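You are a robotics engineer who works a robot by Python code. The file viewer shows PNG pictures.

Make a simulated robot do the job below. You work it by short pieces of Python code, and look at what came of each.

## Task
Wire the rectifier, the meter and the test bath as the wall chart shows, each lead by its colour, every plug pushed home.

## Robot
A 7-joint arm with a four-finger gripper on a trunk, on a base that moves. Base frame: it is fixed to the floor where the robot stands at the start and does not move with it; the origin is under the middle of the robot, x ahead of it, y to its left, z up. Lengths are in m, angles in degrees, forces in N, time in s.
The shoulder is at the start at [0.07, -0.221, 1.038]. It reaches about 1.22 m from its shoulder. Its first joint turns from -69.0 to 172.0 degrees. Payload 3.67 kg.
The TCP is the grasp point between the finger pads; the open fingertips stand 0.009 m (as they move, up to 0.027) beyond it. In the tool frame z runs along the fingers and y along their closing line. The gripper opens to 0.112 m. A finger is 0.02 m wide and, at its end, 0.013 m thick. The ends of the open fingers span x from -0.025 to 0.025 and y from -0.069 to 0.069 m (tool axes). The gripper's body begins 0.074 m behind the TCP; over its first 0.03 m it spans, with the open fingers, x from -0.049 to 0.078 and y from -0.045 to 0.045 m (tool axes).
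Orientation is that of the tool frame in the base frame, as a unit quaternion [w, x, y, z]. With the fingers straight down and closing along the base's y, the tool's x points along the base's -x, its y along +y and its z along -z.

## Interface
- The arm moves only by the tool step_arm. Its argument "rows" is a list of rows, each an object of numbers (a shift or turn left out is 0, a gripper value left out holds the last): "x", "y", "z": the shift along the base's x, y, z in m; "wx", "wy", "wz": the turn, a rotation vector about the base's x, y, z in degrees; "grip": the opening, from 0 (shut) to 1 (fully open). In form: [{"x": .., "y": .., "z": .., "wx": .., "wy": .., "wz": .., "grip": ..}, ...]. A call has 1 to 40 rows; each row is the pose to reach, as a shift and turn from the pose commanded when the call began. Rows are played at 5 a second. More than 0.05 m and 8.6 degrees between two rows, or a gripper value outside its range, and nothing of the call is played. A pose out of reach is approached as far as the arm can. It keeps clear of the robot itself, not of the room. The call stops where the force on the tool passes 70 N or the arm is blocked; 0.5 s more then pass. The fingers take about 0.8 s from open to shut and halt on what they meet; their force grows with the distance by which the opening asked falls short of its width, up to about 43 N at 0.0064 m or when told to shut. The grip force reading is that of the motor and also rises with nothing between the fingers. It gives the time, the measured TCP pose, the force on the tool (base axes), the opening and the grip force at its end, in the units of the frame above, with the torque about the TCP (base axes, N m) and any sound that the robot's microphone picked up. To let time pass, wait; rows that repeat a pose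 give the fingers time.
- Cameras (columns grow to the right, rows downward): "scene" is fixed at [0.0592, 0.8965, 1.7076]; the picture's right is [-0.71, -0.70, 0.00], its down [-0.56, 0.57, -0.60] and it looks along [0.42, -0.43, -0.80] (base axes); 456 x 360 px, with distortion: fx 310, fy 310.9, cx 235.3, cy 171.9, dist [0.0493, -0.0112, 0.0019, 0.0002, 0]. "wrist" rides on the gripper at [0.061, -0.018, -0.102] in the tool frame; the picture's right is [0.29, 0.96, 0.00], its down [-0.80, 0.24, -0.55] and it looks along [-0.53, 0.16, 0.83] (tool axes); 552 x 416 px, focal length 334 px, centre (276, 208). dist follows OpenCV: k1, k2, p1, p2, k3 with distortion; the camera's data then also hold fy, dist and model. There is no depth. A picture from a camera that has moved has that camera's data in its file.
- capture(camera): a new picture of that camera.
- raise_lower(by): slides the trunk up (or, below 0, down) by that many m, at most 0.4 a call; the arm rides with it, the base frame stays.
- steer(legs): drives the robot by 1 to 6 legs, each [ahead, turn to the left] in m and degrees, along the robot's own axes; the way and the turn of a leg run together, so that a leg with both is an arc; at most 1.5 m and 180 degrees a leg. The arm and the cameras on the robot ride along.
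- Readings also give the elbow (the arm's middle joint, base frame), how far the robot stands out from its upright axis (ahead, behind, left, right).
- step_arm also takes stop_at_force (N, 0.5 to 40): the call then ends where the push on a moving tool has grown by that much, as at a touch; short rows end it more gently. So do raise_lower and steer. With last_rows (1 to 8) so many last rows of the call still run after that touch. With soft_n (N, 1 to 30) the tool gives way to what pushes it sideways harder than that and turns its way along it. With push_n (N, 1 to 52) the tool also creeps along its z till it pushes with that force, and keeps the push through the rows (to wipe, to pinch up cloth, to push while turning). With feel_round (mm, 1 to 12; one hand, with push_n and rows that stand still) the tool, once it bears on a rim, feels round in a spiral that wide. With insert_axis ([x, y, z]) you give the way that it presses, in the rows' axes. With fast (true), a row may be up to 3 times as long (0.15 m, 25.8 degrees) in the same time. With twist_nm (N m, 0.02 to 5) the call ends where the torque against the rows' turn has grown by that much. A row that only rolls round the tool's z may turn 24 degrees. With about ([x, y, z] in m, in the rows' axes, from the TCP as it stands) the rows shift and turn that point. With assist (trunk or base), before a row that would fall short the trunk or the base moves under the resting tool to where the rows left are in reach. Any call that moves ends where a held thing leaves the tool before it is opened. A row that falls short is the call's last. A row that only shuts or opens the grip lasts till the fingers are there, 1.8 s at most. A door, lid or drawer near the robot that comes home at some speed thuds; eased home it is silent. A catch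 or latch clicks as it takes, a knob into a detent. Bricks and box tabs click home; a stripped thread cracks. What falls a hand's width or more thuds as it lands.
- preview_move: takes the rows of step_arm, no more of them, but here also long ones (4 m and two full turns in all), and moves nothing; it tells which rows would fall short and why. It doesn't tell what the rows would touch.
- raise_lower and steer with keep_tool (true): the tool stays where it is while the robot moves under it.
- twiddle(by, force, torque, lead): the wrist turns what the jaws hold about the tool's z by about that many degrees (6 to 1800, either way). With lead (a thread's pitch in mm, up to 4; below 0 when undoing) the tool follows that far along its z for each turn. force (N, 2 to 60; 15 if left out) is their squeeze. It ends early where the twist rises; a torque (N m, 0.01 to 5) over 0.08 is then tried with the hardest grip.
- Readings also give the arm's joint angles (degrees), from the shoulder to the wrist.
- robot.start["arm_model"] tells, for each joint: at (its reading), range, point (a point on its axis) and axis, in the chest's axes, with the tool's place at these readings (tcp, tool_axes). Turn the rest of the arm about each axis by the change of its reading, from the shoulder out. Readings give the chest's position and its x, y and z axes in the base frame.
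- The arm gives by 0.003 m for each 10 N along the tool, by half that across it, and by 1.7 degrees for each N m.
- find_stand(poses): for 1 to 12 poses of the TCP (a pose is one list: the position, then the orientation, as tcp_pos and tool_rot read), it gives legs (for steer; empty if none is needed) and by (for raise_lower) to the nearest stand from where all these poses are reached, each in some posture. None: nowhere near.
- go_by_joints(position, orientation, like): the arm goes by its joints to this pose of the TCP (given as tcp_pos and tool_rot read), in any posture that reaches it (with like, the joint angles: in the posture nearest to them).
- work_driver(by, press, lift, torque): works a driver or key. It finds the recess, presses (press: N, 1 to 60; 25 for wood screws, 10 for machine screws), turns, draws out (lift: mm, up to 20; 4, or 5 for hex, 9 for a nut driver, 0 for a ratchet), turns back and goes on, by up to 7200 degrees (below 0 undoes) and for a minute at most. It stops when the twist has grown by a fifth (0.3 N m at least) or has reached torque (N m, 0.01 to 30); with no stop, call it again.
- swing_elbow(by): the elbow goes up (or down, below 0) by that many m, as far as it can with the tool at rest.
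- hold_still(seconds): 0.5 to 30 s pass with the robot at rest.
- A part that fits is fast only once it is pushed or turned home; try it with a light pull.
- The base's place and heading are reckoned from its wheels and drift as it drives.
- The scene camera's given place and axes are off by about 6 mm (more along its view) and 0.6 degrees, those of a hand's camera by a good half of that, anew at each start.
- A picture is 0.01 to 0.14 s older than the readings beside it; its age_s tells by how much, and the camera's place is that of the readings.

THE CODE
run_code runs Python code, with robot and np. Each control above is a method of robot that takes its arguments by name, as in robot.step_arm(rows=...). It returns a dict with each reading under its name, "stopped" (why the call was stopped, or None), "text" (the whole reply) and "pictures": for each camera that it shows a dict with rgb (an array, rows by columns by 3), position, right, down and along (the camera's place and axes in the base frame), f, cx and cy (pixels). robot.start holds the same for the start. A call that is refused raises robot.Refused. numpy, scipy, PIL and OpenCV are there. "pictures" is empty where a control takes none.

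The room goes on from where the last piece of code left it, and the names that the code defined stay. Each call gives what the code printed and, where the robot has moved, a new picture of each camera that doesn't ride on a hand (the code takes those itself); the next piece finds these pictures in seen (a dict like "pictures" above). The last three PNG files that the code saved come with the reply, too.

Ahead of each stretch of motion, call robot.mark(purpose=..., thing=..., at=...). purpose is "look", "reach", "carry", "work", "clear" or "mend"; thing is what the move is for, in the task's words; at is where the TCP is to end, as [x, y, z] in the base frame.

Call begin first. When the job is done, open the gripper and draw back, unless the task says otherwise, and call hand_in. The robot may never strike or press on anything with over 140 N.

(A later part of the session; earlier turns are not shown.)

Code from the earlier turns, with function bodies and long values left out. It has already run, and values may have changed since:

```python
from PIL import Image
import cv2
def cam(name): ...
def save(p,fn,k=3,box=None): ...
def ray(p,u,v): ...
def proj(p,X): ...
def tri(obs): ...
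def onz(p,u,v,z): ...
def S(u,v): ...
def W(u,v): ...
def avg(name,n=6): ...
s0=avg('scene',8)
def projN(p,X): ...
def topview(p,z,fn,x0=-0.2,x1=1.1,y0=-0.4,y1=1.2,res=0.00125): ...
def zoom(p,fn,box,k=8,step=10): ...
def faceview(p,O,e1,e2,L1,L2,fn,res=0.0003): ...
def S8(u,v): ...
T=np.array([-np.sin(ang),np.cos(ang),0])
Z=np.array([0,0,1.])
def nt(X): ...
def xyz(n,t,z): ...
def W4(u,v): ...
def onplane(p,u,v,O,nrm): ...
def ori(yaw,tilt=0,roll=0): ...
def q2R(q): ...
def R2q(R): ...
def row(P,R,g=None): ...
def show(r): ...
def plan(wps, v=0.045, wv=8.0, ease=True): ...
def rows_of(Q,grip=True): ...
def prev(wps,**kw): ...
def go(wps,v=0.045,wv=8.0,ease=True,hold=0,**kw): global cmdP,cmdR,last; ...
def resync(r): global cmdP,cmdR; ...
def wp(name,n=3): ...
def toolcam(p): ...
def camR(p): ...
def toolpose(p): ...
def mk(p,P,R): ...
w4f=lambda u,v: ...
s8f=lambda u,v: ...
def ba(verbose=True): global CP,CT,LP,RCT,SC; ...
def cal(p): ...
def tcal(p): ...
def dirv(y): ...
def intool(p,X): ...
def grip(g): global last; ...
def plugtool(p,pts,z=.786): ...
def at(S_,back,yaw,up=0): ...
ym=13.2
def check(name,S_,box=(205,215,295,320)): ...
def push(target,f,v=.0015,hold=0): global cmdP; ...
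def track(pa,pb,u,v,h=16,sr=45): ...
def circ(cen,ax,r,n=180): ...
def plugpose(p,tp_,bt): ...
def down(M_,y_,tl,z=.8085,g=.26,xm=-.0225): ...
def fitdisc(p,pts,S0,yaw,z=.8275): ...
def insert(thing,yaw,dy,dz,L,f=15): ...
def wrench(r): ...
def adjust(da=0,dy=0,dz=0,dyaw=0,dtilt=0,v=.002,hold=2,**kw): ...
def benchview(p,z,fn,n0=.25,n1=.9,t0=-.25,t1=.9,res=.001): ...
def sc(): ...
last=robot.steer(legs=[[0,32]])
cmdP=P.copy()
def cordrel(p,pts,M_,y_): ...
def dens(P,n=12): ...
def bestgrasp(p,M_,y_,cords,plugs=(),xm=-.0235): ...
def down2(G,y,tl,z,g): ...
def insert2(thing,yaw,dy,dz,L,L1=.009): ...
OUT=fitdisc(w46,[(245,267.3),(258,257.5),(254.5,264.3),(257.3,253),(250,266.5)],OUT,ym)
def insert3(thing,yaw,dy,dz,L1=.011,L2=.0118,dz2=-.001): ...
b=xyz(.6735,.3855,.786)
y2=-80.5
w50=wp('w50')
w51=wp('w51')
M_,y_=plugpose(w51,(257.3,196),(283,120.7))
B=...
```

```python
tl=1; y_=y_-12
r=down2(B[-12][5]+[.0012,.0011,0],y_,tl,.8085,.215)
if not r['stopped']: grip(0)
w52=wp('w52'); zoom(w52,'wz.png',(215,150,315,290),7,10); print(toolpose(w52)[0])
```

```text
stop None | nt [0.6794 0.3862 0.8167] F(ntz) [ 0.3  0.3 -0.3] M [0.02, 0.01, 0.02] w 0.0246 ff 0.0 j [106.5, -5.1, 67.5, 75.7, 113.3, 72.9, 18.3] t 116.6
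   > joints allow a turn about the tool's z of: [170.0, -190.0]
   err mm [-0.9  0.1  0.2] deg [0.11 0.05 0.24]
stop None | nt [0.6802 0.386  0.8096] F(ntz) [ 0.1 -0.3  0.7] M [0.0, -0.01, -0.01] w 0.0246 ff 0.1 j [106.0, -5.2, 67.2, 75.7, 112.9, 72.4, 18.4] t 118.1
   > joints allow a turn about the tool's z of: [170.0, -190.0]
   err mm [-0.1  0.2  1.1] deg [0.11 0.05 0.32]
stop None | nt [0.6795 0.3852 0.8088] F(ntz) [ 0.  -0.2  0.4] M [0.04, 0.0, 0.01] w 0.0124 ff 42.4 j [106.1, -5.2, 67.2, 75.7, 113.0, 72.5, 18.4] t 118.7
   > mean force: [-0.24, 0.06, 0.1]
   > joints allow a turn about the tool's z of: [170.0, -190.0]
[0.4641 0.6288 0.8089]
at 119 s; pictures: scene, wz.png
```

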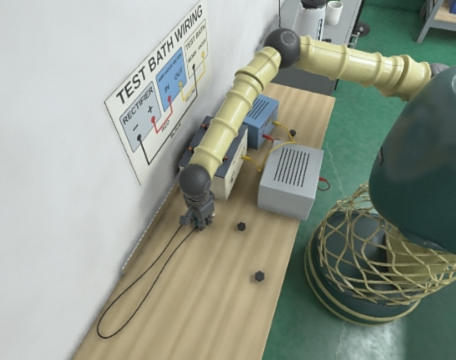

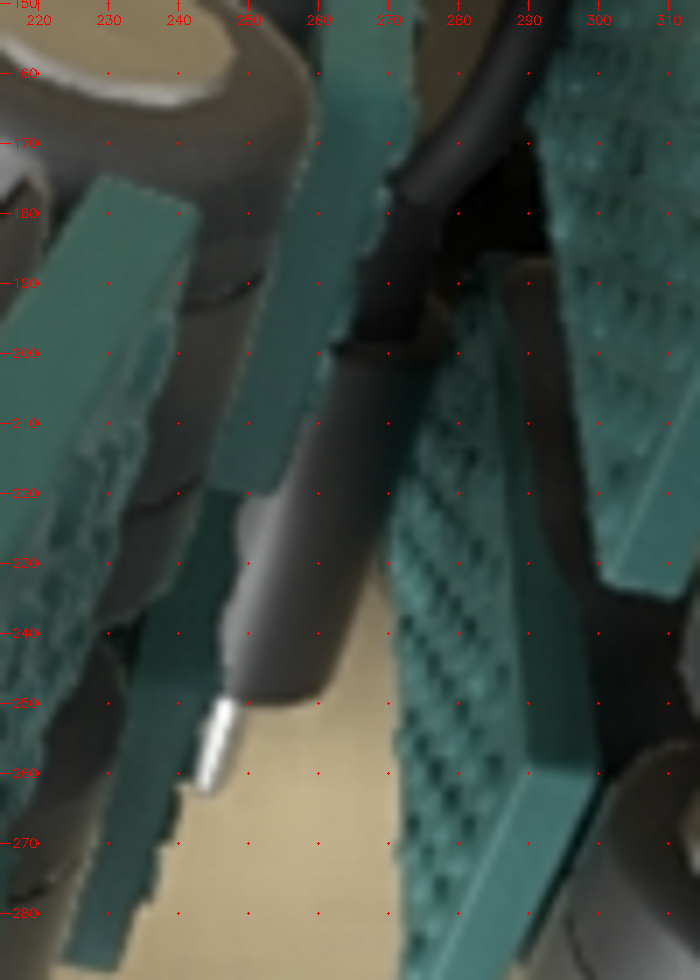

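```python
pt=plugtool(w52,[(244.2,262.2),(273.5,177)]); print(pt); tip=pt[0].copy()
WK=xyz(.6395,.2185,.8275); yb=25.0
robot.mark(purpose='carry',thing='black lead plug to bath WORK',at=list(map(float,at(WK,.005,yb))))
wps=[(cmdP+Z*.06,y_,tl,None),(xyz(.61,.345,.945),-80,tl,None),(xyz(.597,.24,.945),-55,tl,None),(xyz(.582,.2185,.94),-10,tl,None),(at(WK,.011,yb,.08),yb,tl,None),(at(WK,.010,yb,.05),yb,tl,None),(at(WK,.010,yb,.015),yb,tl,None)]
for q in plan(wps,v=.035): print(nt(q[:3]),round(q[3]),nt(q[:3]+ori(q[3],q[4]).apply(tip)))
prev(wps)
```

```text
[array([-0.0501,  0.0003,  0.0237]), array([-0.0007,  0.0003,  0.0229])]
[0.6797 0.3854 0.824 ] -93 [0.657  0.3402 0.8011]
[0.6743 0.3823 0.8543] -92 [0.6524 0.3367 0.8314]
[0.6614 0.3748 0.8848] -90 [0.6414 0.3284 0.862 ]
[0.6419 0.3634 0.9103] -86 [0.625  0.3158 0.8874]
[0.6222 0.3448 0.9306] -81 [0.6098 0.2958 0.9078]
[0.6084 0.3164 0.9427] -73 [0.6023 0.2662 0.9198]
[0.6025 0.2846 0.945 ] -65 [0.6032 0.234  0.9221]
[0.5989 0.2613 0.9447] -58 [0.6065 0.2113 0.9219]
[0.5957 0.2461 0.9442] -50 [0.61   0.1976 0.9213]
[0.5928 0.2362 0.9435] -42 [0.6135 0.1901 0.9207]
[0.5901 0.2302 0.9427] -34 [0.6169 0.1873 0.9199]
[0.5876 0.2265 0.9418] -27 [0.6199 0.1877 0.9189]
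[0.5853 0.2234 0.9407] -19 [0.6226 0.1893 0.9178]
[0.5833 0.2209 0.9394] -11 [0.6249 0.1922 0.9165]
[0.5816 0.2191 0.9378] -3 [0.6267 0.1962 0.915 ]
[0.5803 0.218  0.9359] 5 [0.6281 0.2015 0.9131]
[0.5794 0.2176 0.9335] 12 [0.629  0.2078 0.9106]
[0.5786 0.2174 0.9282] 20 [0.6291 0.2143 0.9054]
[0.5787 0.2172 0.9047] 25 [0.6293 0.2183 0.8818]
[0.5789 0.2172 0.8785] 25 [0.6295 0.2183 0.8556]
[0.579  0.2172 0.8653] 25 [0.6295 0.2183 0.8425]
20 every row is in reach
at 119 s; pictures: scene
```

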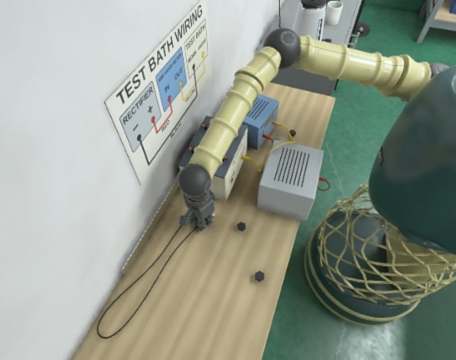

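```python
r=go(wps,v=.035)
w53=check('w53',WK); zoom(w53,'w.png',(0,0,552,416),2,50); zoom(sc(),'s.png',(90,100,340,360),4,20)
```

```text
stop None | nt [0.5778 0.2164 0.8646] F(ntz) [0.2 1.1 0.8] M [-0.01, 0.02, 0.0] w 0.0124 ff 42.8 j [104.9, 16.9, 79.6, 109.1, 100.8, 79.9, -83.2] t 123.3
   > joints allow a turn about the tool's z of: [290.0, -90.0]
   err mm [-0.8 -1.2 -0.7] deg [0.09 0.2  0.07]
tip [0.6285 0.2171 0.8417] tip px [244.2 262.2] socket px [243.6033 258.6135] pose-cmd mm [-0.3 -1.6 -0.7]
at 123 s; pictures: scene, wz.png, w.png, s.png
```

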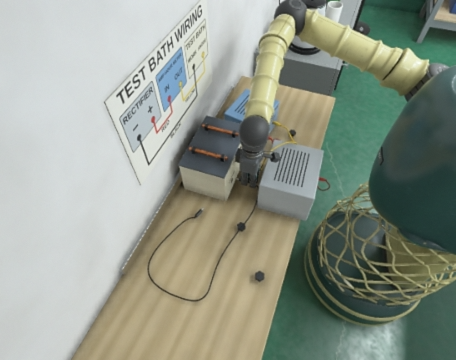

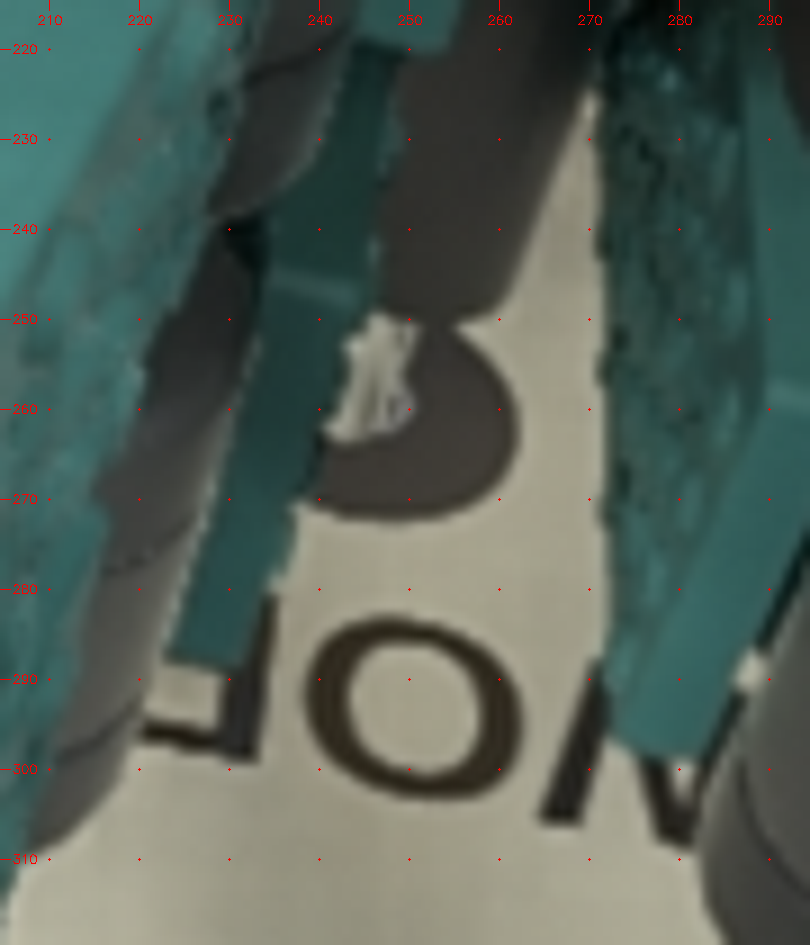

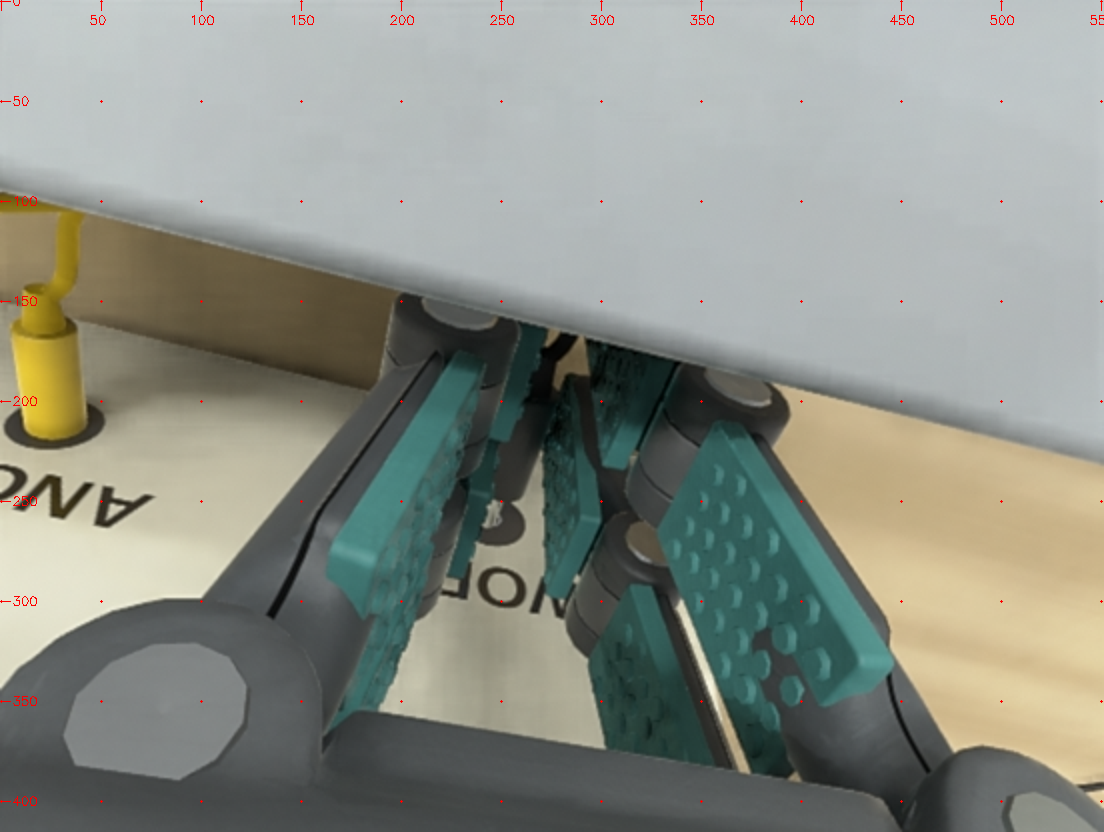

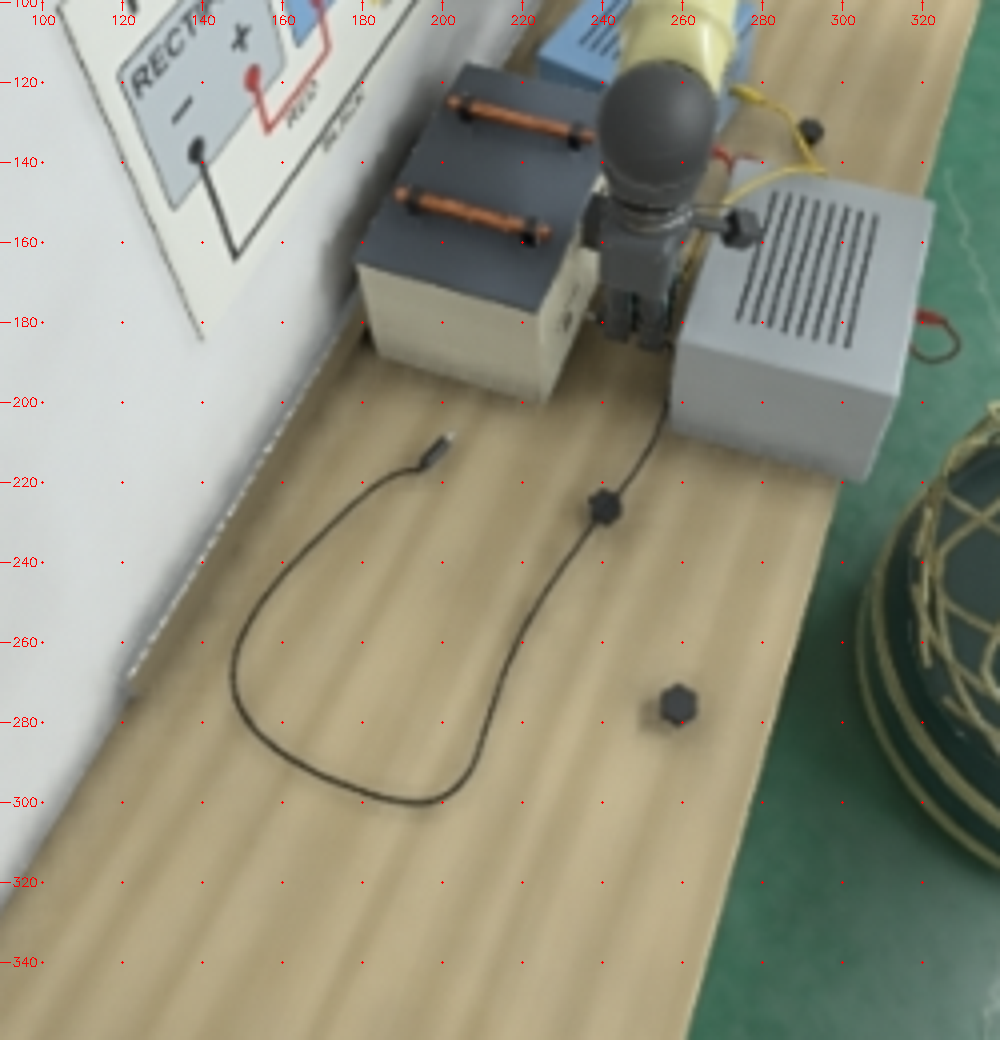

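```python
WK=fitdisc(w53,[(248,272.6),(262.3,262),(258.5,269.3),(259,254),(241,271.3)],WK,yb)
c=cal(w53); d=onz(c,185,194,.782)-onz(c,40,160.5,.782); print(np.degrees(np.arctan2(d[1],d[0]))-90)
sA=sc()
off=(toolpose(w53)[0]-cmdP)*.8
r=go([(at(WK,.009,yb,.002)-off,yb,tl,None),(at(WK,.005,yb)-off,yb,tl,None)],v=.012)
w54=check('w54',WK)
def knobs(*ps):
    rows_=[np.hstack([cv2.resize(p['rgb'][v-12:v+12,u-12:u+12],None,fx=12,fy=12,interpolation=cv2.INTER_CUBIC) for p in ps]) for u,v in [(241,226),(259,276),(292,132)]]
    Image.fromarray(np.vstack(rows_)).save('k.png')
knobs(s0,sA,sc())
```

```text
disc [0.6393 0.2189 0.8275] [ 0.09  0.01 -0.04 -0.01 -0.07] [244.4304 258.5066]
26.15088005967104
stop None | nt [0.5848 0.219  0.8494] F(ntz) [-1.  -0.8 -0.8] M [0.04, 0.0, 0.02] w 0.0124 ff 43.0 j [104.0, 16.6, 78.8, 108.4, 99.9, 79.1, -83.5] t 124.3
   > joints allow a turn about the tool's z of: [290.0, -90.0]
   err mm [ 0.2  0.3 -1.5] deg [ 0.04  0.42 -0.04]
tip [0.6348 0.2198 0.8267] tip px [244.2 262.2] socket px [239.9878 269.4059] pose-cmd mm [-0.  -0.2 -1.1]
at 124 s; pictures: scene, wz.png, k.png
```

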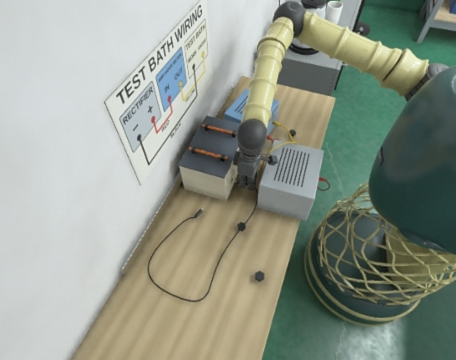

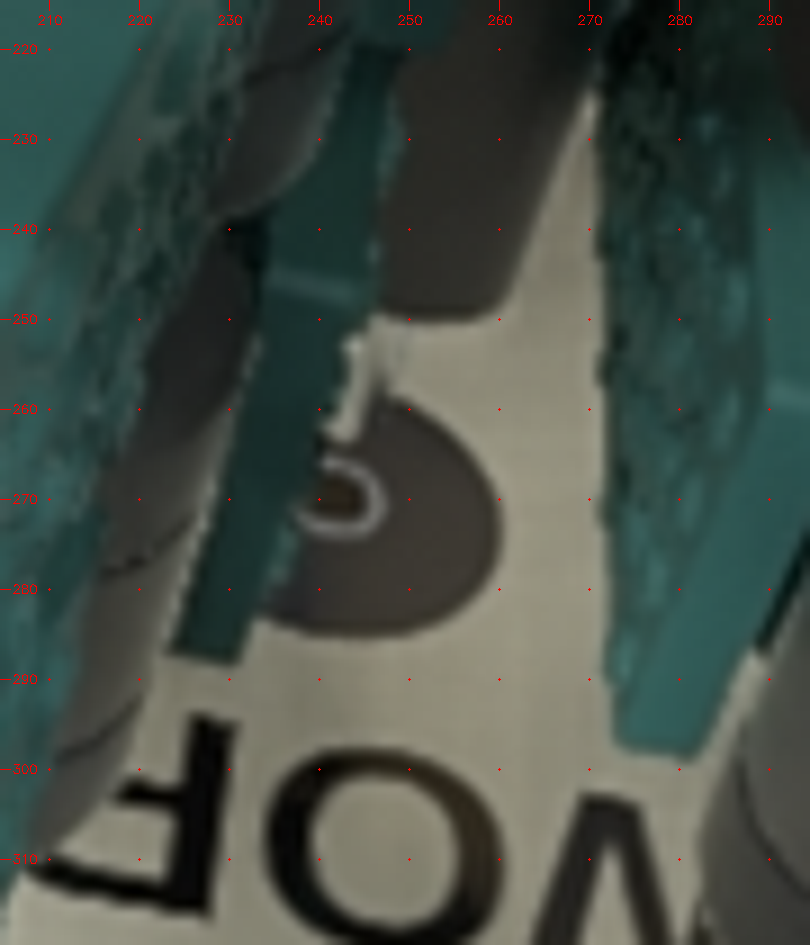

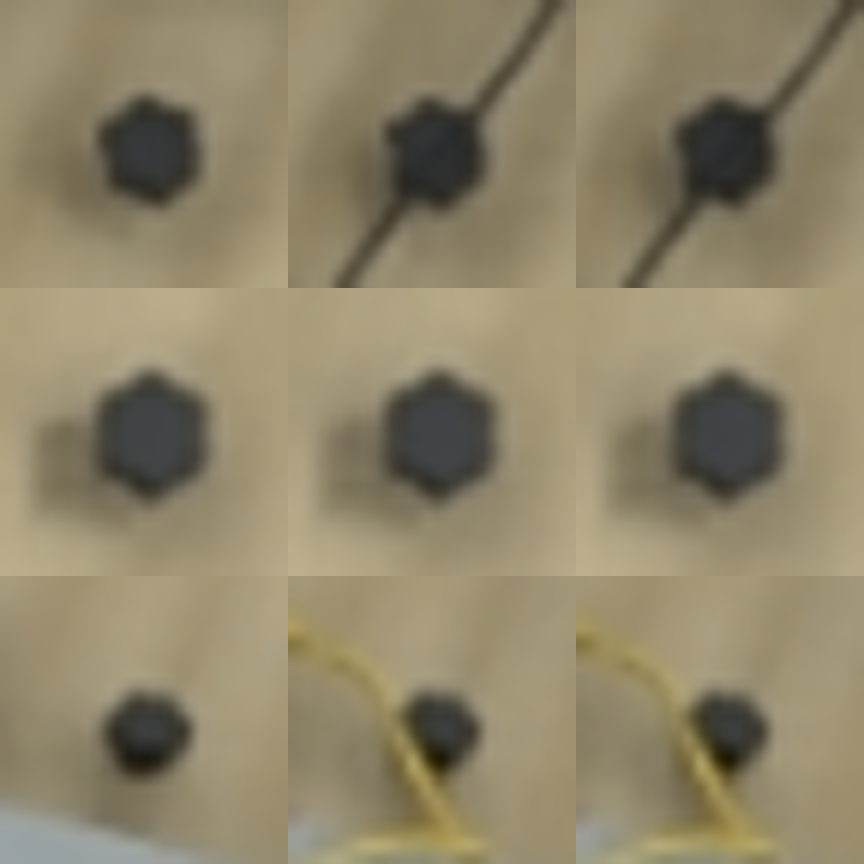

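```python
r=insert3('black lead plug into bath WORK',yb,.0001,.0004,L1=.0125,L2=.0125,dz2=-.0018)
w55=check('w55',WK); zoom(w55,'w.png',(0,0,552,416),2,50); knobs(s0,sA,sc())
```

```text
stop None | nt [0.5953 0.2188 0.8517] F(ntz) [-3.1  1.8 -0.8] M [0.02, 0.1, 0.03] w 0.0124 ff 43.3 j [103.9, 16.7, 78.8, 107.0, 100.1, 79.3, -85.1] t 126.0
   > joints allow a turn about the tool's z of: [300.0, -80.0]
   err mm [-1.4 -0.9  0.4] deg [0.15 0.45 0.18]
   F(along,left,up) [-3.1  1.9 -0.8] couple at pin [ 0.017 -0.025 -0.057]
stop None | nt [0.6052 0.2192 0.8512] F(ntz) [-10.1   2.1   1.2] M [-0.04, 0.11, 0.07] w 0.0124 ff 42.6 j [103.7, 16.7, 78.7, 105.7, 100.3, 79.4, -86.5] t 126.6
   > mean force: [-10.05, -2.78, 2.69]
   > joints allow a turn about the tool's z of: [300.0, -80.0]
   > heard: snap
   err mm [-3.9 -1.8  1.7] deg [0.01 0.53 0.18]
   F(along,left,up) [-10.3   1.7   2.7] couple at pin [-0.03   0.003 -0.011]
tip [0.6554 0.2203 0.8281] tip px [244.2 262.2] socket px [250.4641 236.1081] pose-cmd mm [-3.8 -2.2  1.8]
at 127 s; pictures: scene, wz.png, w.png, k.png
```

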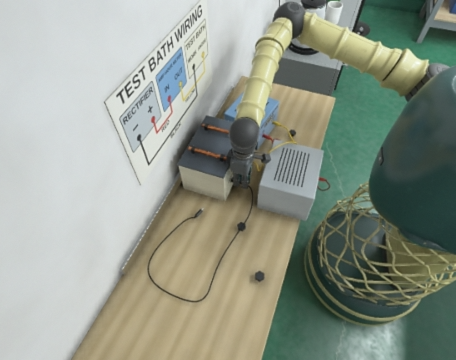

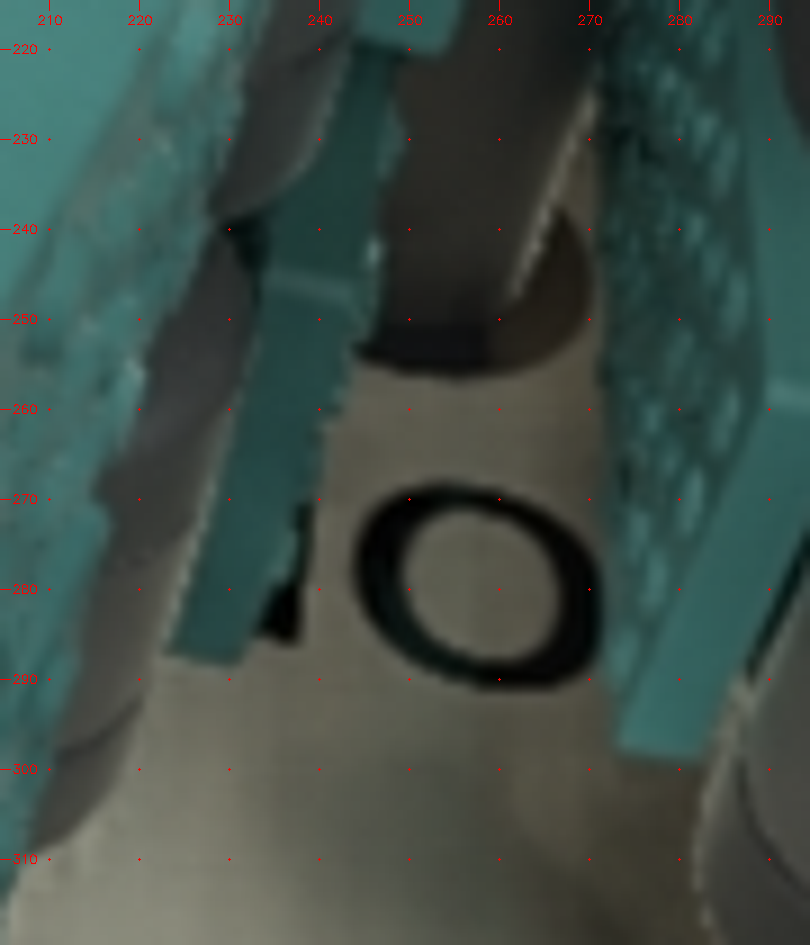

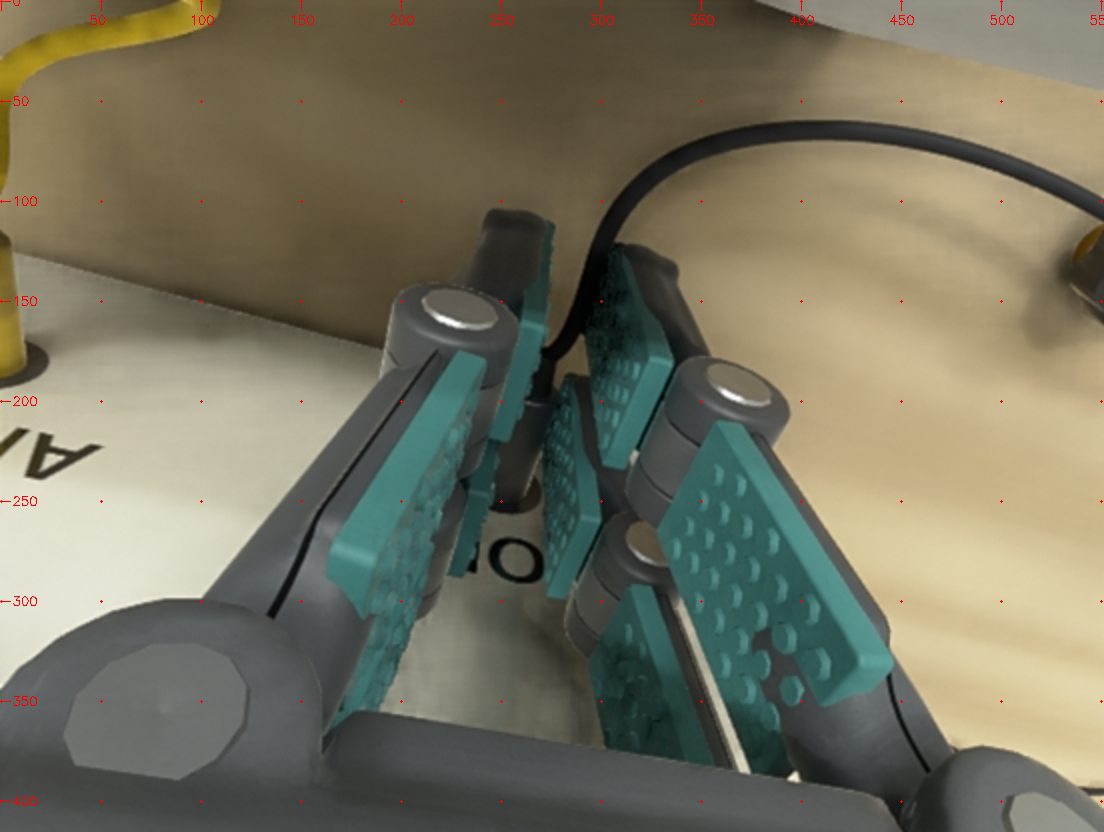

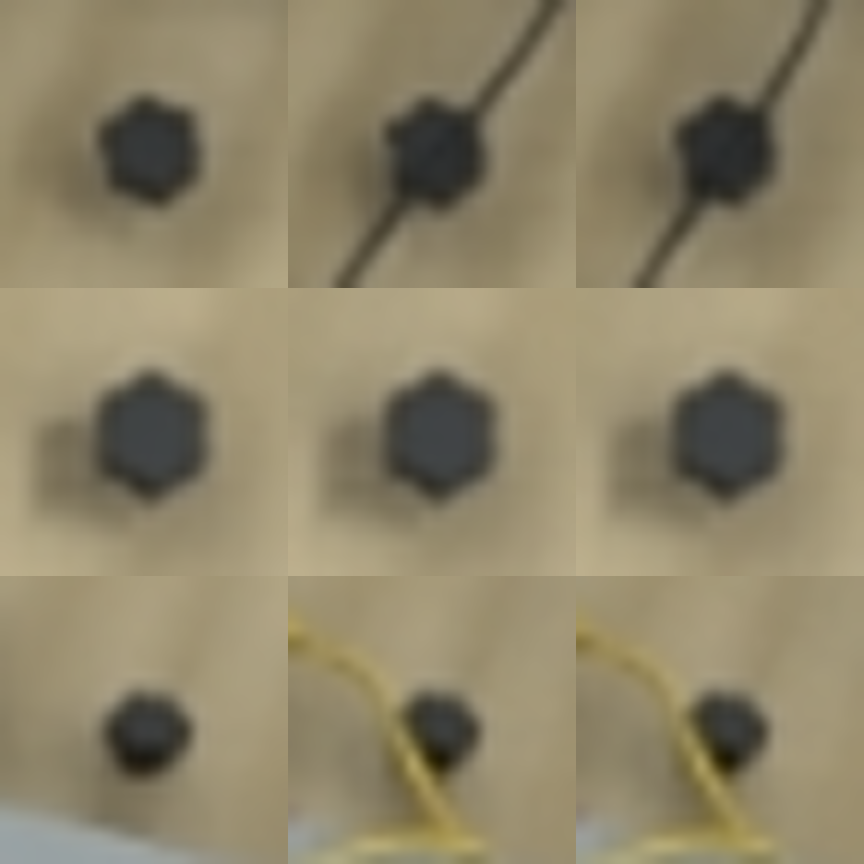

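```python
P_a=np.array(last['tcp_pos'])
r=adjust(da=-.0054,dz=.0008,v=.0028)
w56=check('w56',WK)
Fa=np.array(r['mean force'])@dirv(yb); moved=(P_a-np.array(r['tcp_pos']))@dirv(yb); print(Fa,moved)
if Fa>1 and moved<.0015:
    robot.mark(purpose='clear',thing='black lead plug in bath WORK',at=list(map(float,xyz(.59,.222,.955))))
    grip(.26)
    r=go([(cmdP-dirv(yb)*.01+Z*.03,yb,1,None),(xyz(.59,.222,.955),15,1,None)],v=.04)
    w57=wp('w57')
    b=xyz(.711,.377,.786); y2=-80
    robot.mark(purpose='reach',thing='black lead, second plug',at=list(map(float,b+Z*.022)))
    r=go([(xyz(.59,.26,.99),-5,1,None),(b+Z*.20+T*.005,y2+15,1,None),(b+Z*.079,y2,1,None)])
    w58=wp('w58'); zoom(w57,'a.png',(0,0,552,416),2,50); zoom(w58,'w.png',(0,0,552,416),2,50); zoom(w58,'wz.png',(220,60,380,220),6,10)
```

```text
stop None | nt [0.605  0.2192 0.8509] F(ntz) [ 3.5  2.6 -0.2] M [0.11, -0.07, 0.13] w 0.0124 ff 42.4 j [103.9, 16.7, 78.6, 106.1, 99.9, 79.2, -86.0] t 127.5
   > mean force: [2.29, 4.89, -0.05]
   > joints allow a turn about the tool's z of: [300.0, -80.0]
   err mm [0.9 0.4 0.6] deg [0.09 0.2  0.18]
   F(along,left,up) [ 4.1  3.5 -0. ] couple at pin [-0.009 -0.017 -0.027]
tip [0.6551 0.2207 0.8275] tip px [244.2 262.2] socket px [249.4101 237.349 ] pose-cmd mm [0.5 0.3 0.2]
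4.142048132225948 0.00013289260487774377
stop None | nt [0.6038 0.2201 0.8504] F(ntz) [ 0.3 -1.   0.3] M [0.02, -0.01, -0.02] w 0.0291 ff 0.0 j [103.8, 16.8, 78.6, 106.2, 99.9, 79.1, -86.0] t 128.5
   > mean force: [-0.16, 0.29, 0.33]
   > joints allow a turn about the tool's z of: [300.0, -80.0]
stop None | nt [0.5881 0.2217 0.9563] F(ntz) [-0.5 -0.3  0.3] M [0.01, 0.02, -0.02] w 0.0291 ff 0.0 j [111.0, 16.6, 82.8, 105.5, 108.2, 84.0, -76.9] t 130.0
   > joints allow a turn about the tool's z of: [280.0, -100.0]
   err mm [-1.6 -1.1  1.3] deg [0.07 0.2  0.4 ]
stop None | nt [0.7112 0.3768 0.8671] F(ntz) [ 0.4 -0.5 -0.4] M [0.0, -0.01, 0.03] w 0.0291 ff 0.1 j [108.3, -4.1, 69.4, 72.3, 114.8, 76.9, 1.4] t 133.3
   > joints allow a turn about the tool's z of: [190.0, -170.0]
   err mm [ 0.2 -0.1  2.1] deg [0.1  0.02 0.39]
at 133 s; pictures: scene, a.png, w.png, wz.png
```

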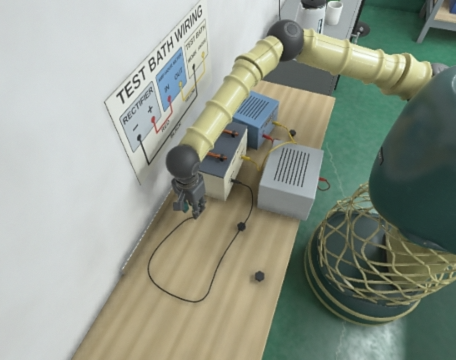

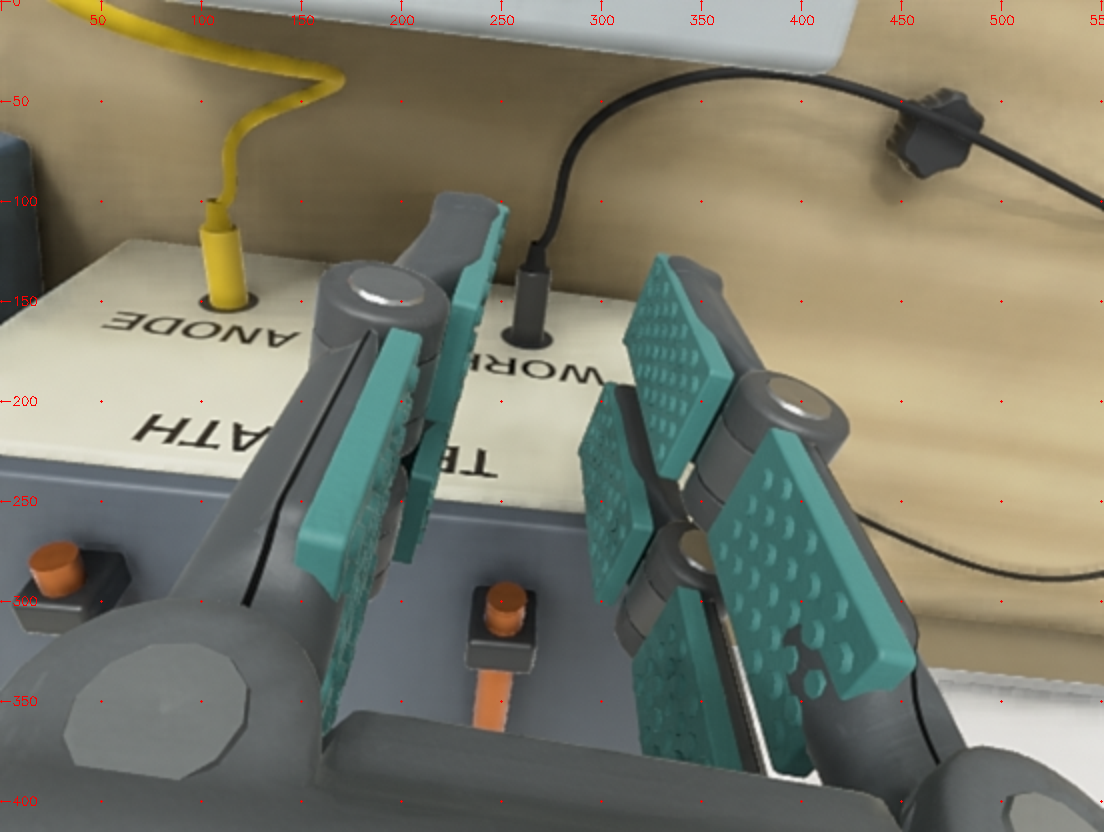

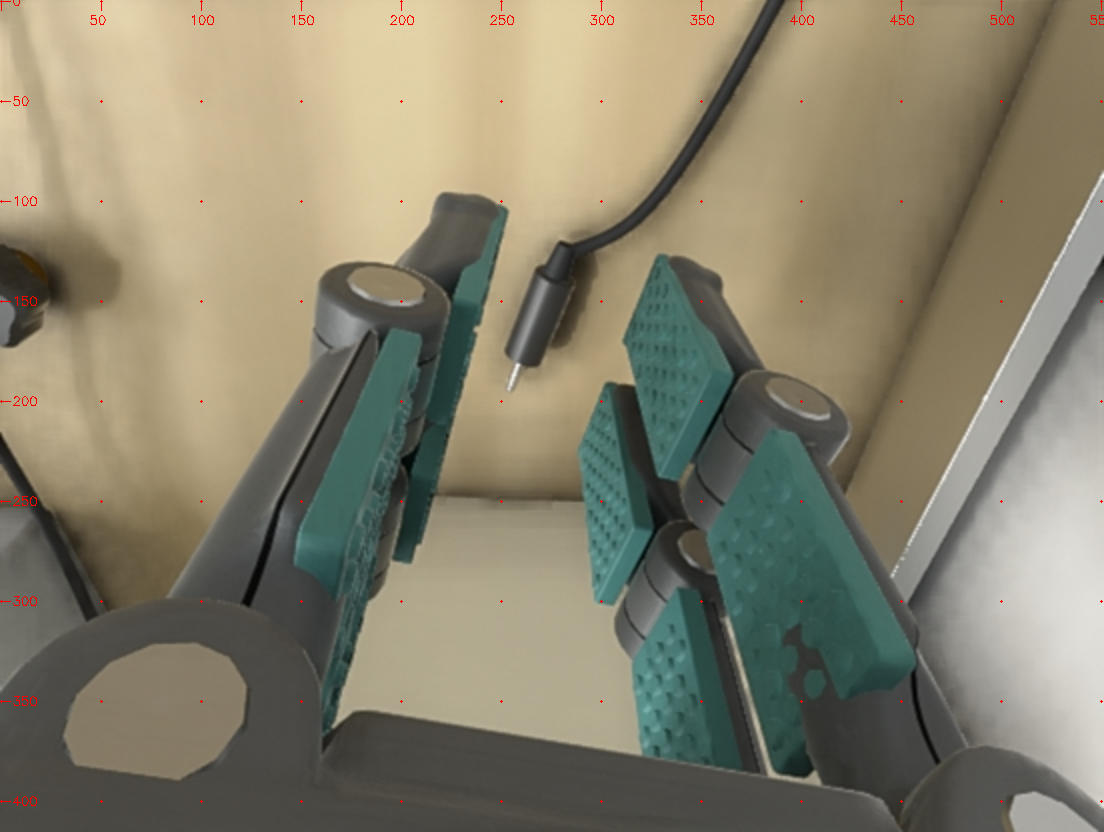

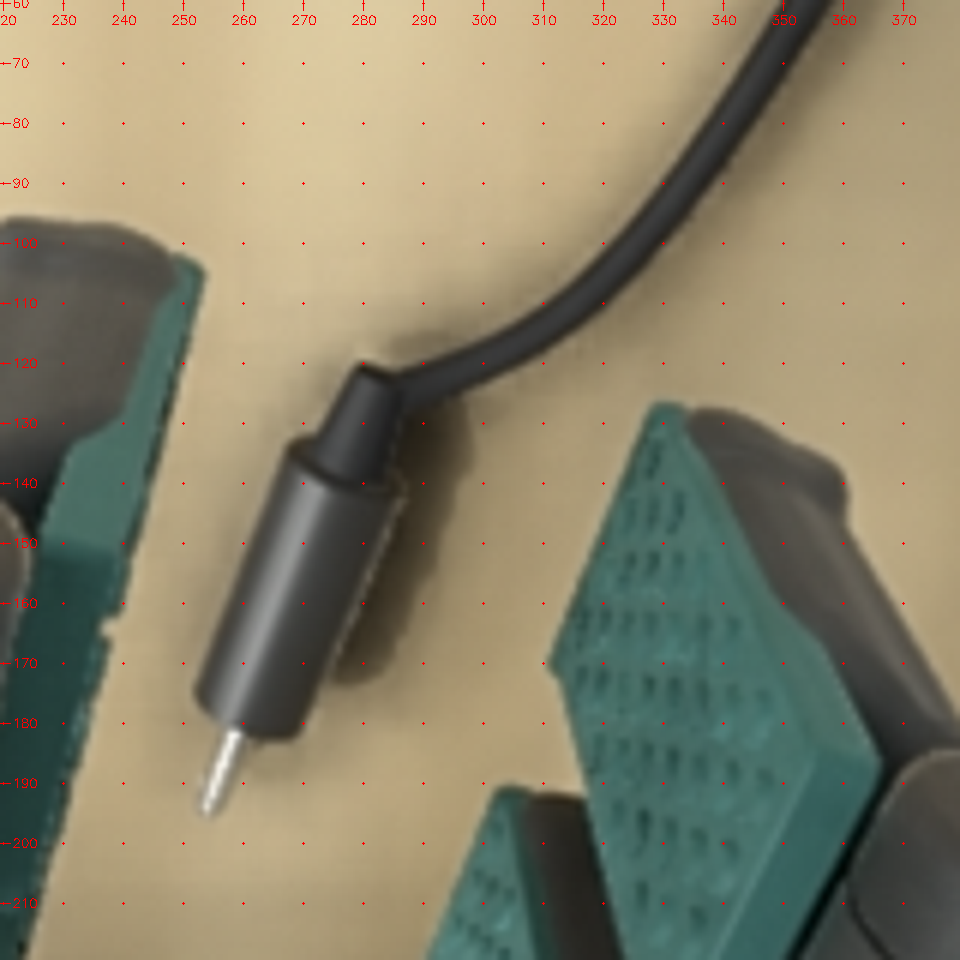

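```python
M_,y_=plugpose(w58,(253.7,195),(282.5,122.3))
B=bestgrasp(w58,M_,y_,[[(286,124.3),(297,121.5),(308,116),(320,106.5),(331,94),(343,77),(355,60)]])
print(B[-18][1:5])
```

```text
tip [0.7    0.3305 0.786 ] boot [0.7147 0.3782 0.786 ] len 0.05 yaw -83.2 pose-cmd [-0.6 -0.2  1.3]
dyaw -24 clear 9.3 lat 0.5 w 40
dyaw -21 clear 10.2 lat 0.5 w 40
dyaw -18 clear 10.9 lat 0.5 w 40
dyaw -15 clear 11.1 lat 0.5 w 40
dyaw -12 clear 10.1 lat 2.0 w 40
dyaw -9 clear 9.0 lat 3.5 w 40
dyaw -6 clear 8.1 lat 4.5 w 40
dyaw -3 clear 6.2 lat 5.0 w 40
dyaw 0 clear 3.8 lat 5.0 w 40
dyaw 3 clear 1.3 lat 5.0 w 40
dyaw 6 clear -1.2 lat 5.0 w 40
dyaw 9 clear -3.2 lat 5.0 w 40
dyaw 12 clear -2.6 lat -4.5 w 20
dyaw 15 clear -2.2 lat -3.5 w 20
dyaw 18 clear -1.5 lat -2.5 w 20
dyaw 21 clear -0.6 lat -1.5 w 20
dyaw 24 clear 0.1 lat -0.5 w 20
(np.float64(0.010882372542187959), -18, np.float64(0.0004999999999999952), np.float64(0.03999999999999998))
at 133 s; pictures: none, as the robot has not moved
```

```python
tl=1; y_=y_-15
r=down2(B[-15][5]+[.0005,.0002,0],y_,tl,.8078,.26)
if not r['stopped']:
    grip(0)
    w59=wp('w59'); zoom(w59,'wz.png',(215,150,315,290),7,10); print(toolpose(w59)[0])
    if last['gripper_width']>.009:
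        robot.mark(purpose='carry',thing='black lead plug to rectifier -',at=list(map(float,xyz(.311,.207,.85))))
        wps=[(cmdP+Z*.10,y_,tl,None),(xyz(.66,.38,1.07),-85,tl,None),(xyz(.47,.28,1.12),-55,tl,None)]
        t=robot.preview_move(rows=rows_of(plan(wps)))['text']; print(t)
        if 'every' in t: r=go(wps,v=.04)
zoom(sc(),'s.png',(120,80,360,340),4,20)
```

```text
stop None | nt [0.721  0.3742 0.8159] F(ntz) [ 0.4 -0.8  0. ] M [0.03, -0.02, 0.03] w 0.0291 ff 0.1 j [106.4, -5.0, 65.7, 71.5, 114.9, 73.0, 18.8] t 134.7
   > joints allow a turn about the tool's z of: [170.0, -190.0]
   err mm [ 1.6 -0.1  0.1] deg [ 0.17 -0.24  0.21]
stop None | nt [0.72   0.3757 0.8098] F(ntz) [ 0.1 -0.2  1. ] M [0.03, 0.02, 0.02] w 0.0291 ff 0.0 j [105.9, -5.1, 65.4, 71.5, 114.5, 72.5, 18.9] t 136.0
   > joints allow a turn about the tool's z of: [170.0, -190.0]
   err mm [0.  0.9 2. ] deg [ 0.17 -0.24  0.3 ]
stop None | nt [0.7202 0.3755 0.8094] F(ntz) [-0.2 -0.4  1. ] M [0.01, 0.01, 0.0] w 0.0124 ff 42.8 j [105.9, -5.1, 65.4, 71.5, 114.5, 72.5, 18.8] t 136.6
   > mean force: [-0.2, -0.07, 0.2]
   > joints allow a turn about the tool's z of: [170.0, -190.0]
[0.5046 0.6352 0.8089]
every row is in reach
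stop None | nt [0.4703 0.2799 1.1209] F(ntz) [ 0.4  1.4 -0.4] M [0.02, 0.04, 0.02] w 0.0124 ff 42.6 j [126.6, 8.8, 88.3, 102.1, 126.2, 87.5, -1.5] t 139.9
   > joints allow a turn about the tool's z of: [200.0, -180.0]
   err mm [0.3 0.  0.9] deg [0.09 0.18 0.07]
at 140 s; pictures: scene, wz.png, s.png
```

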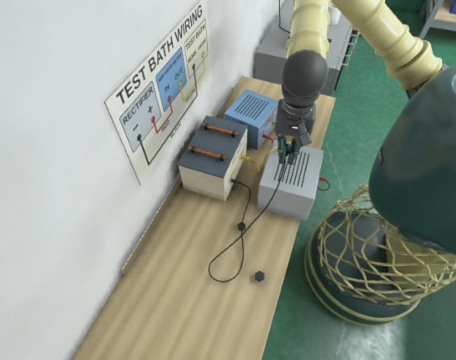

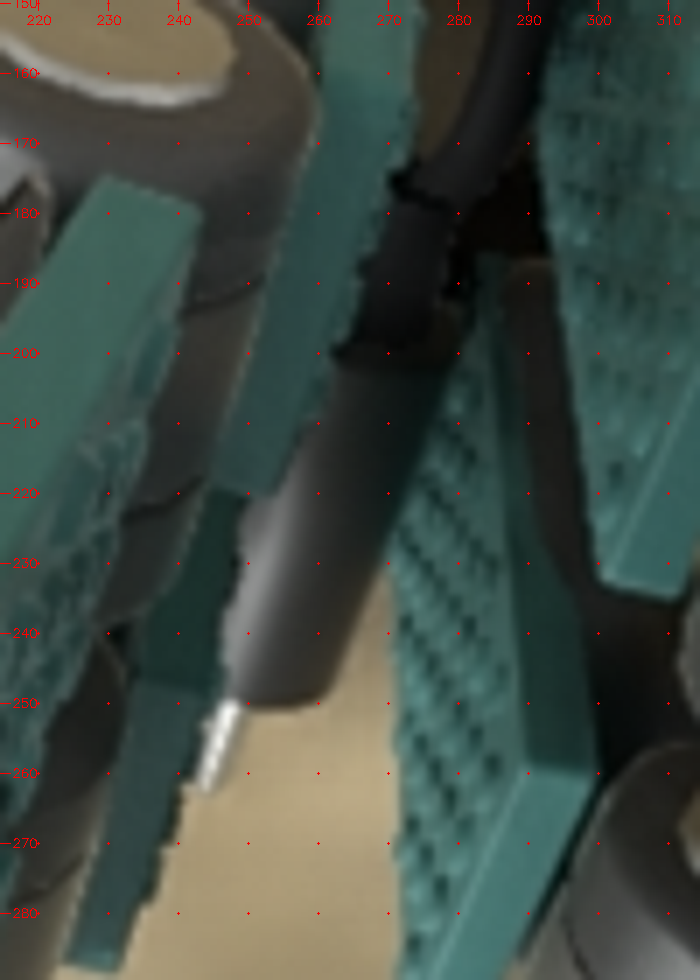

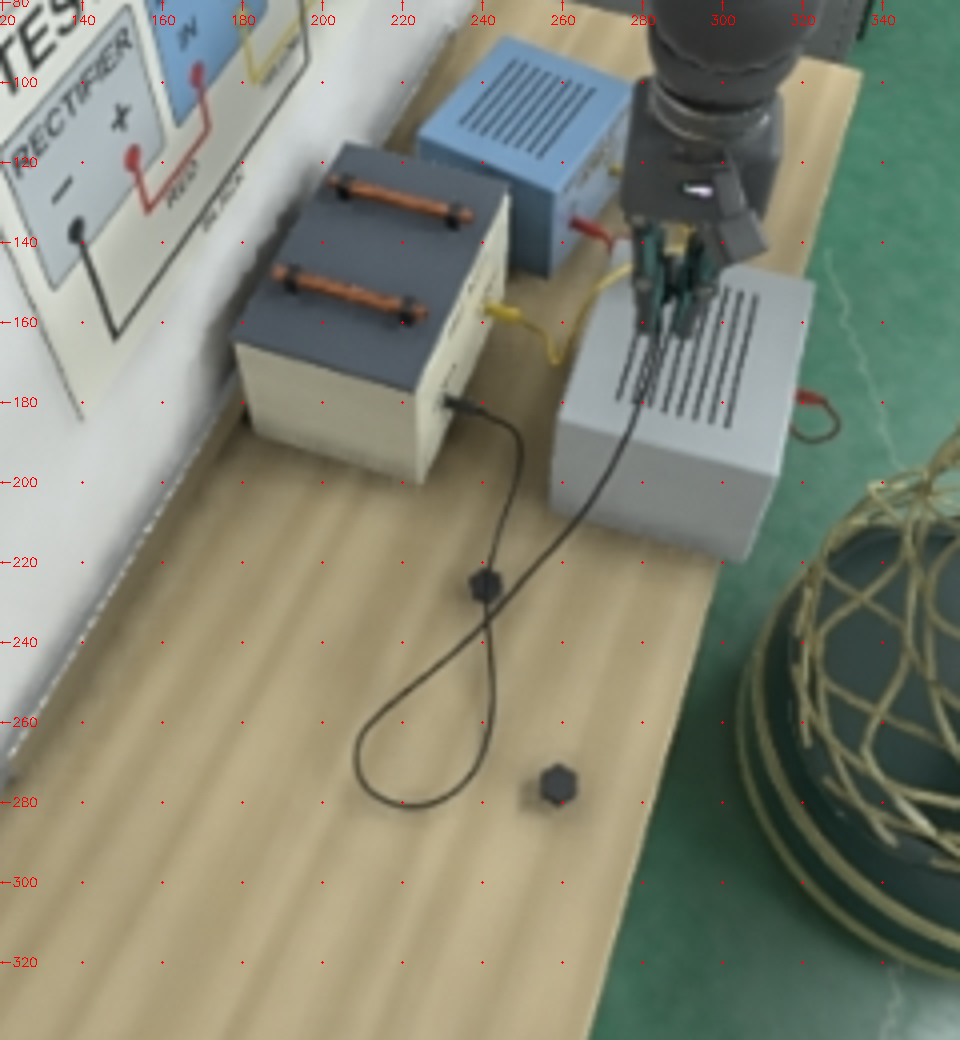

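```python
pt=plugtool(w59,[(244.2,262.3),(273.8,177)]); print(pt); tip=pt[0].copy()
MI=xyz(.3655,.2085,.8275); yr=26.6
r=go([(xyz(.38,.22,1.08),-45,tl,None),(xyz(.32,.205,.99),-30,tl,None)],v=.035)
sB=sc(); zoom(sB,'s.png',(140,80,380,340),4,20); knobs(s0,sA,sB)
```

```text
[array([-0.0501,  0.0003,  0.0236]), array([-0.0006,  0.0004,  0.0229])]
stop None | nt [0.3185 0.2034 0.9909] F(ntz) [-0.1  0.4 -0.8] M [-0.02, 0.01, -0.05] w 0.0124 ff 42.8 j [122.1, 10.2, 90.3, 128.6, 118.8, 76.4, -3.5] t 142.5
   > joints allow a turn about the tool's z of: [220.0, -180.0]
   err mm [-0.8 -2.   0.9] deg [ 0.26 -0.02  0.09]
at 143 s; pictures: scene, s.png, k.png
```

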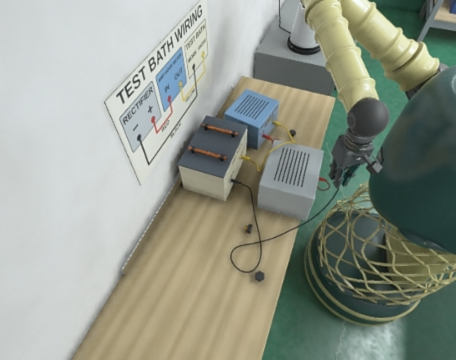

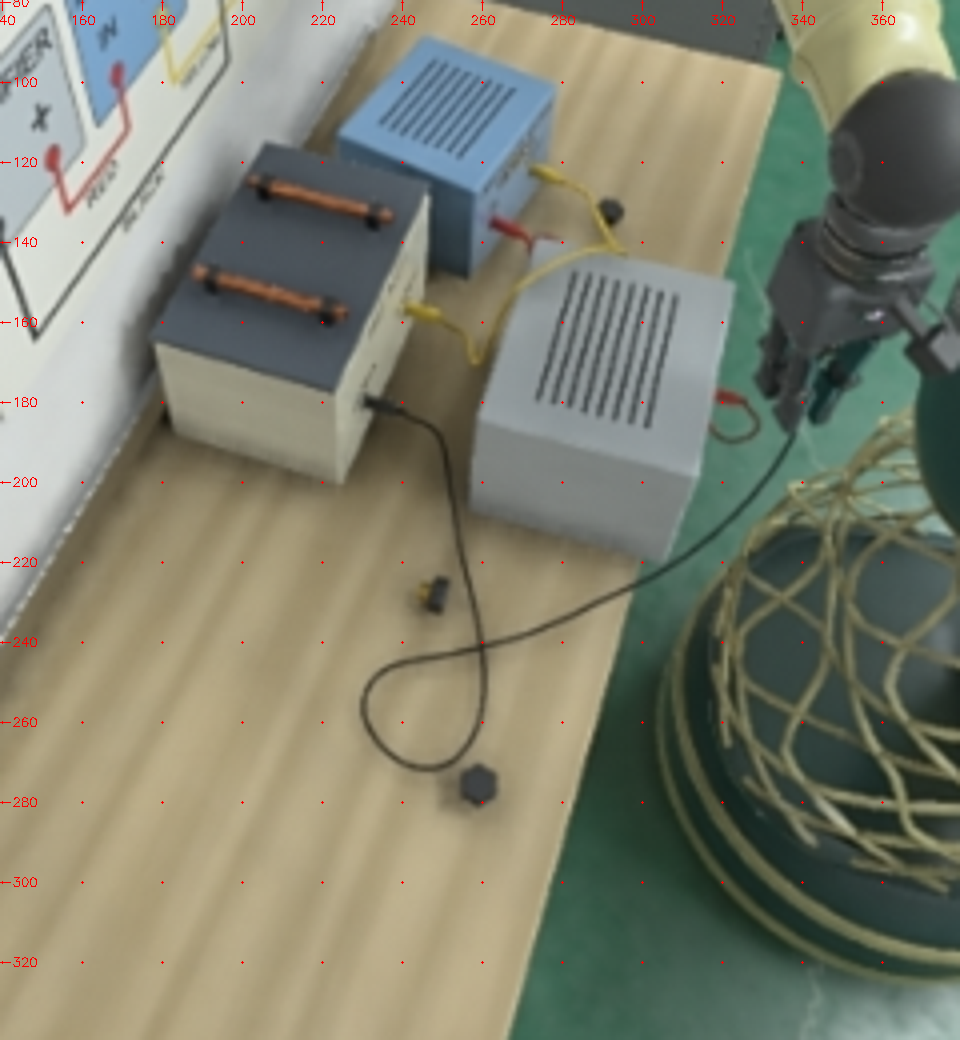

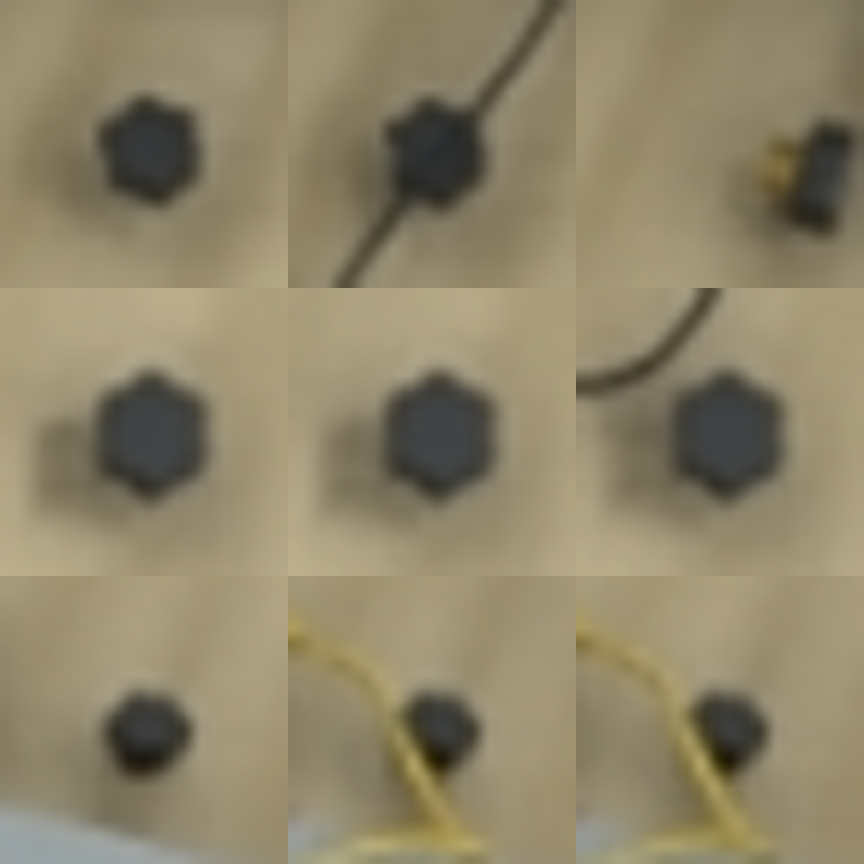

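```python
r=go([(xyz(.31,.205,.93),-8,tl,None)],v=.025,wv=6)
sC=sc(); zoom(sC,'s.png',(200,160,360,310),6,20); knobs(s0,sB,sC)
```

```text
stop None | nt [0.3095 0.2045 0.9307] F(ntz) [-0.1  0.3 -0.2] M [-0.01, -0.01, 0.02] w 0.0124 ff 42.8 j [116.3, 7.9, 88.0, 131.6, 110.8, 75.2, -19.9] t 144.1
   > joints allow a turn about the tool's z of: [240.0, -160.0]
   err mm [-0.2 -0.7  0.7] deg [0.2  0.18 0.09]
at 144 s; pictures: scene, s.png, k.png
```

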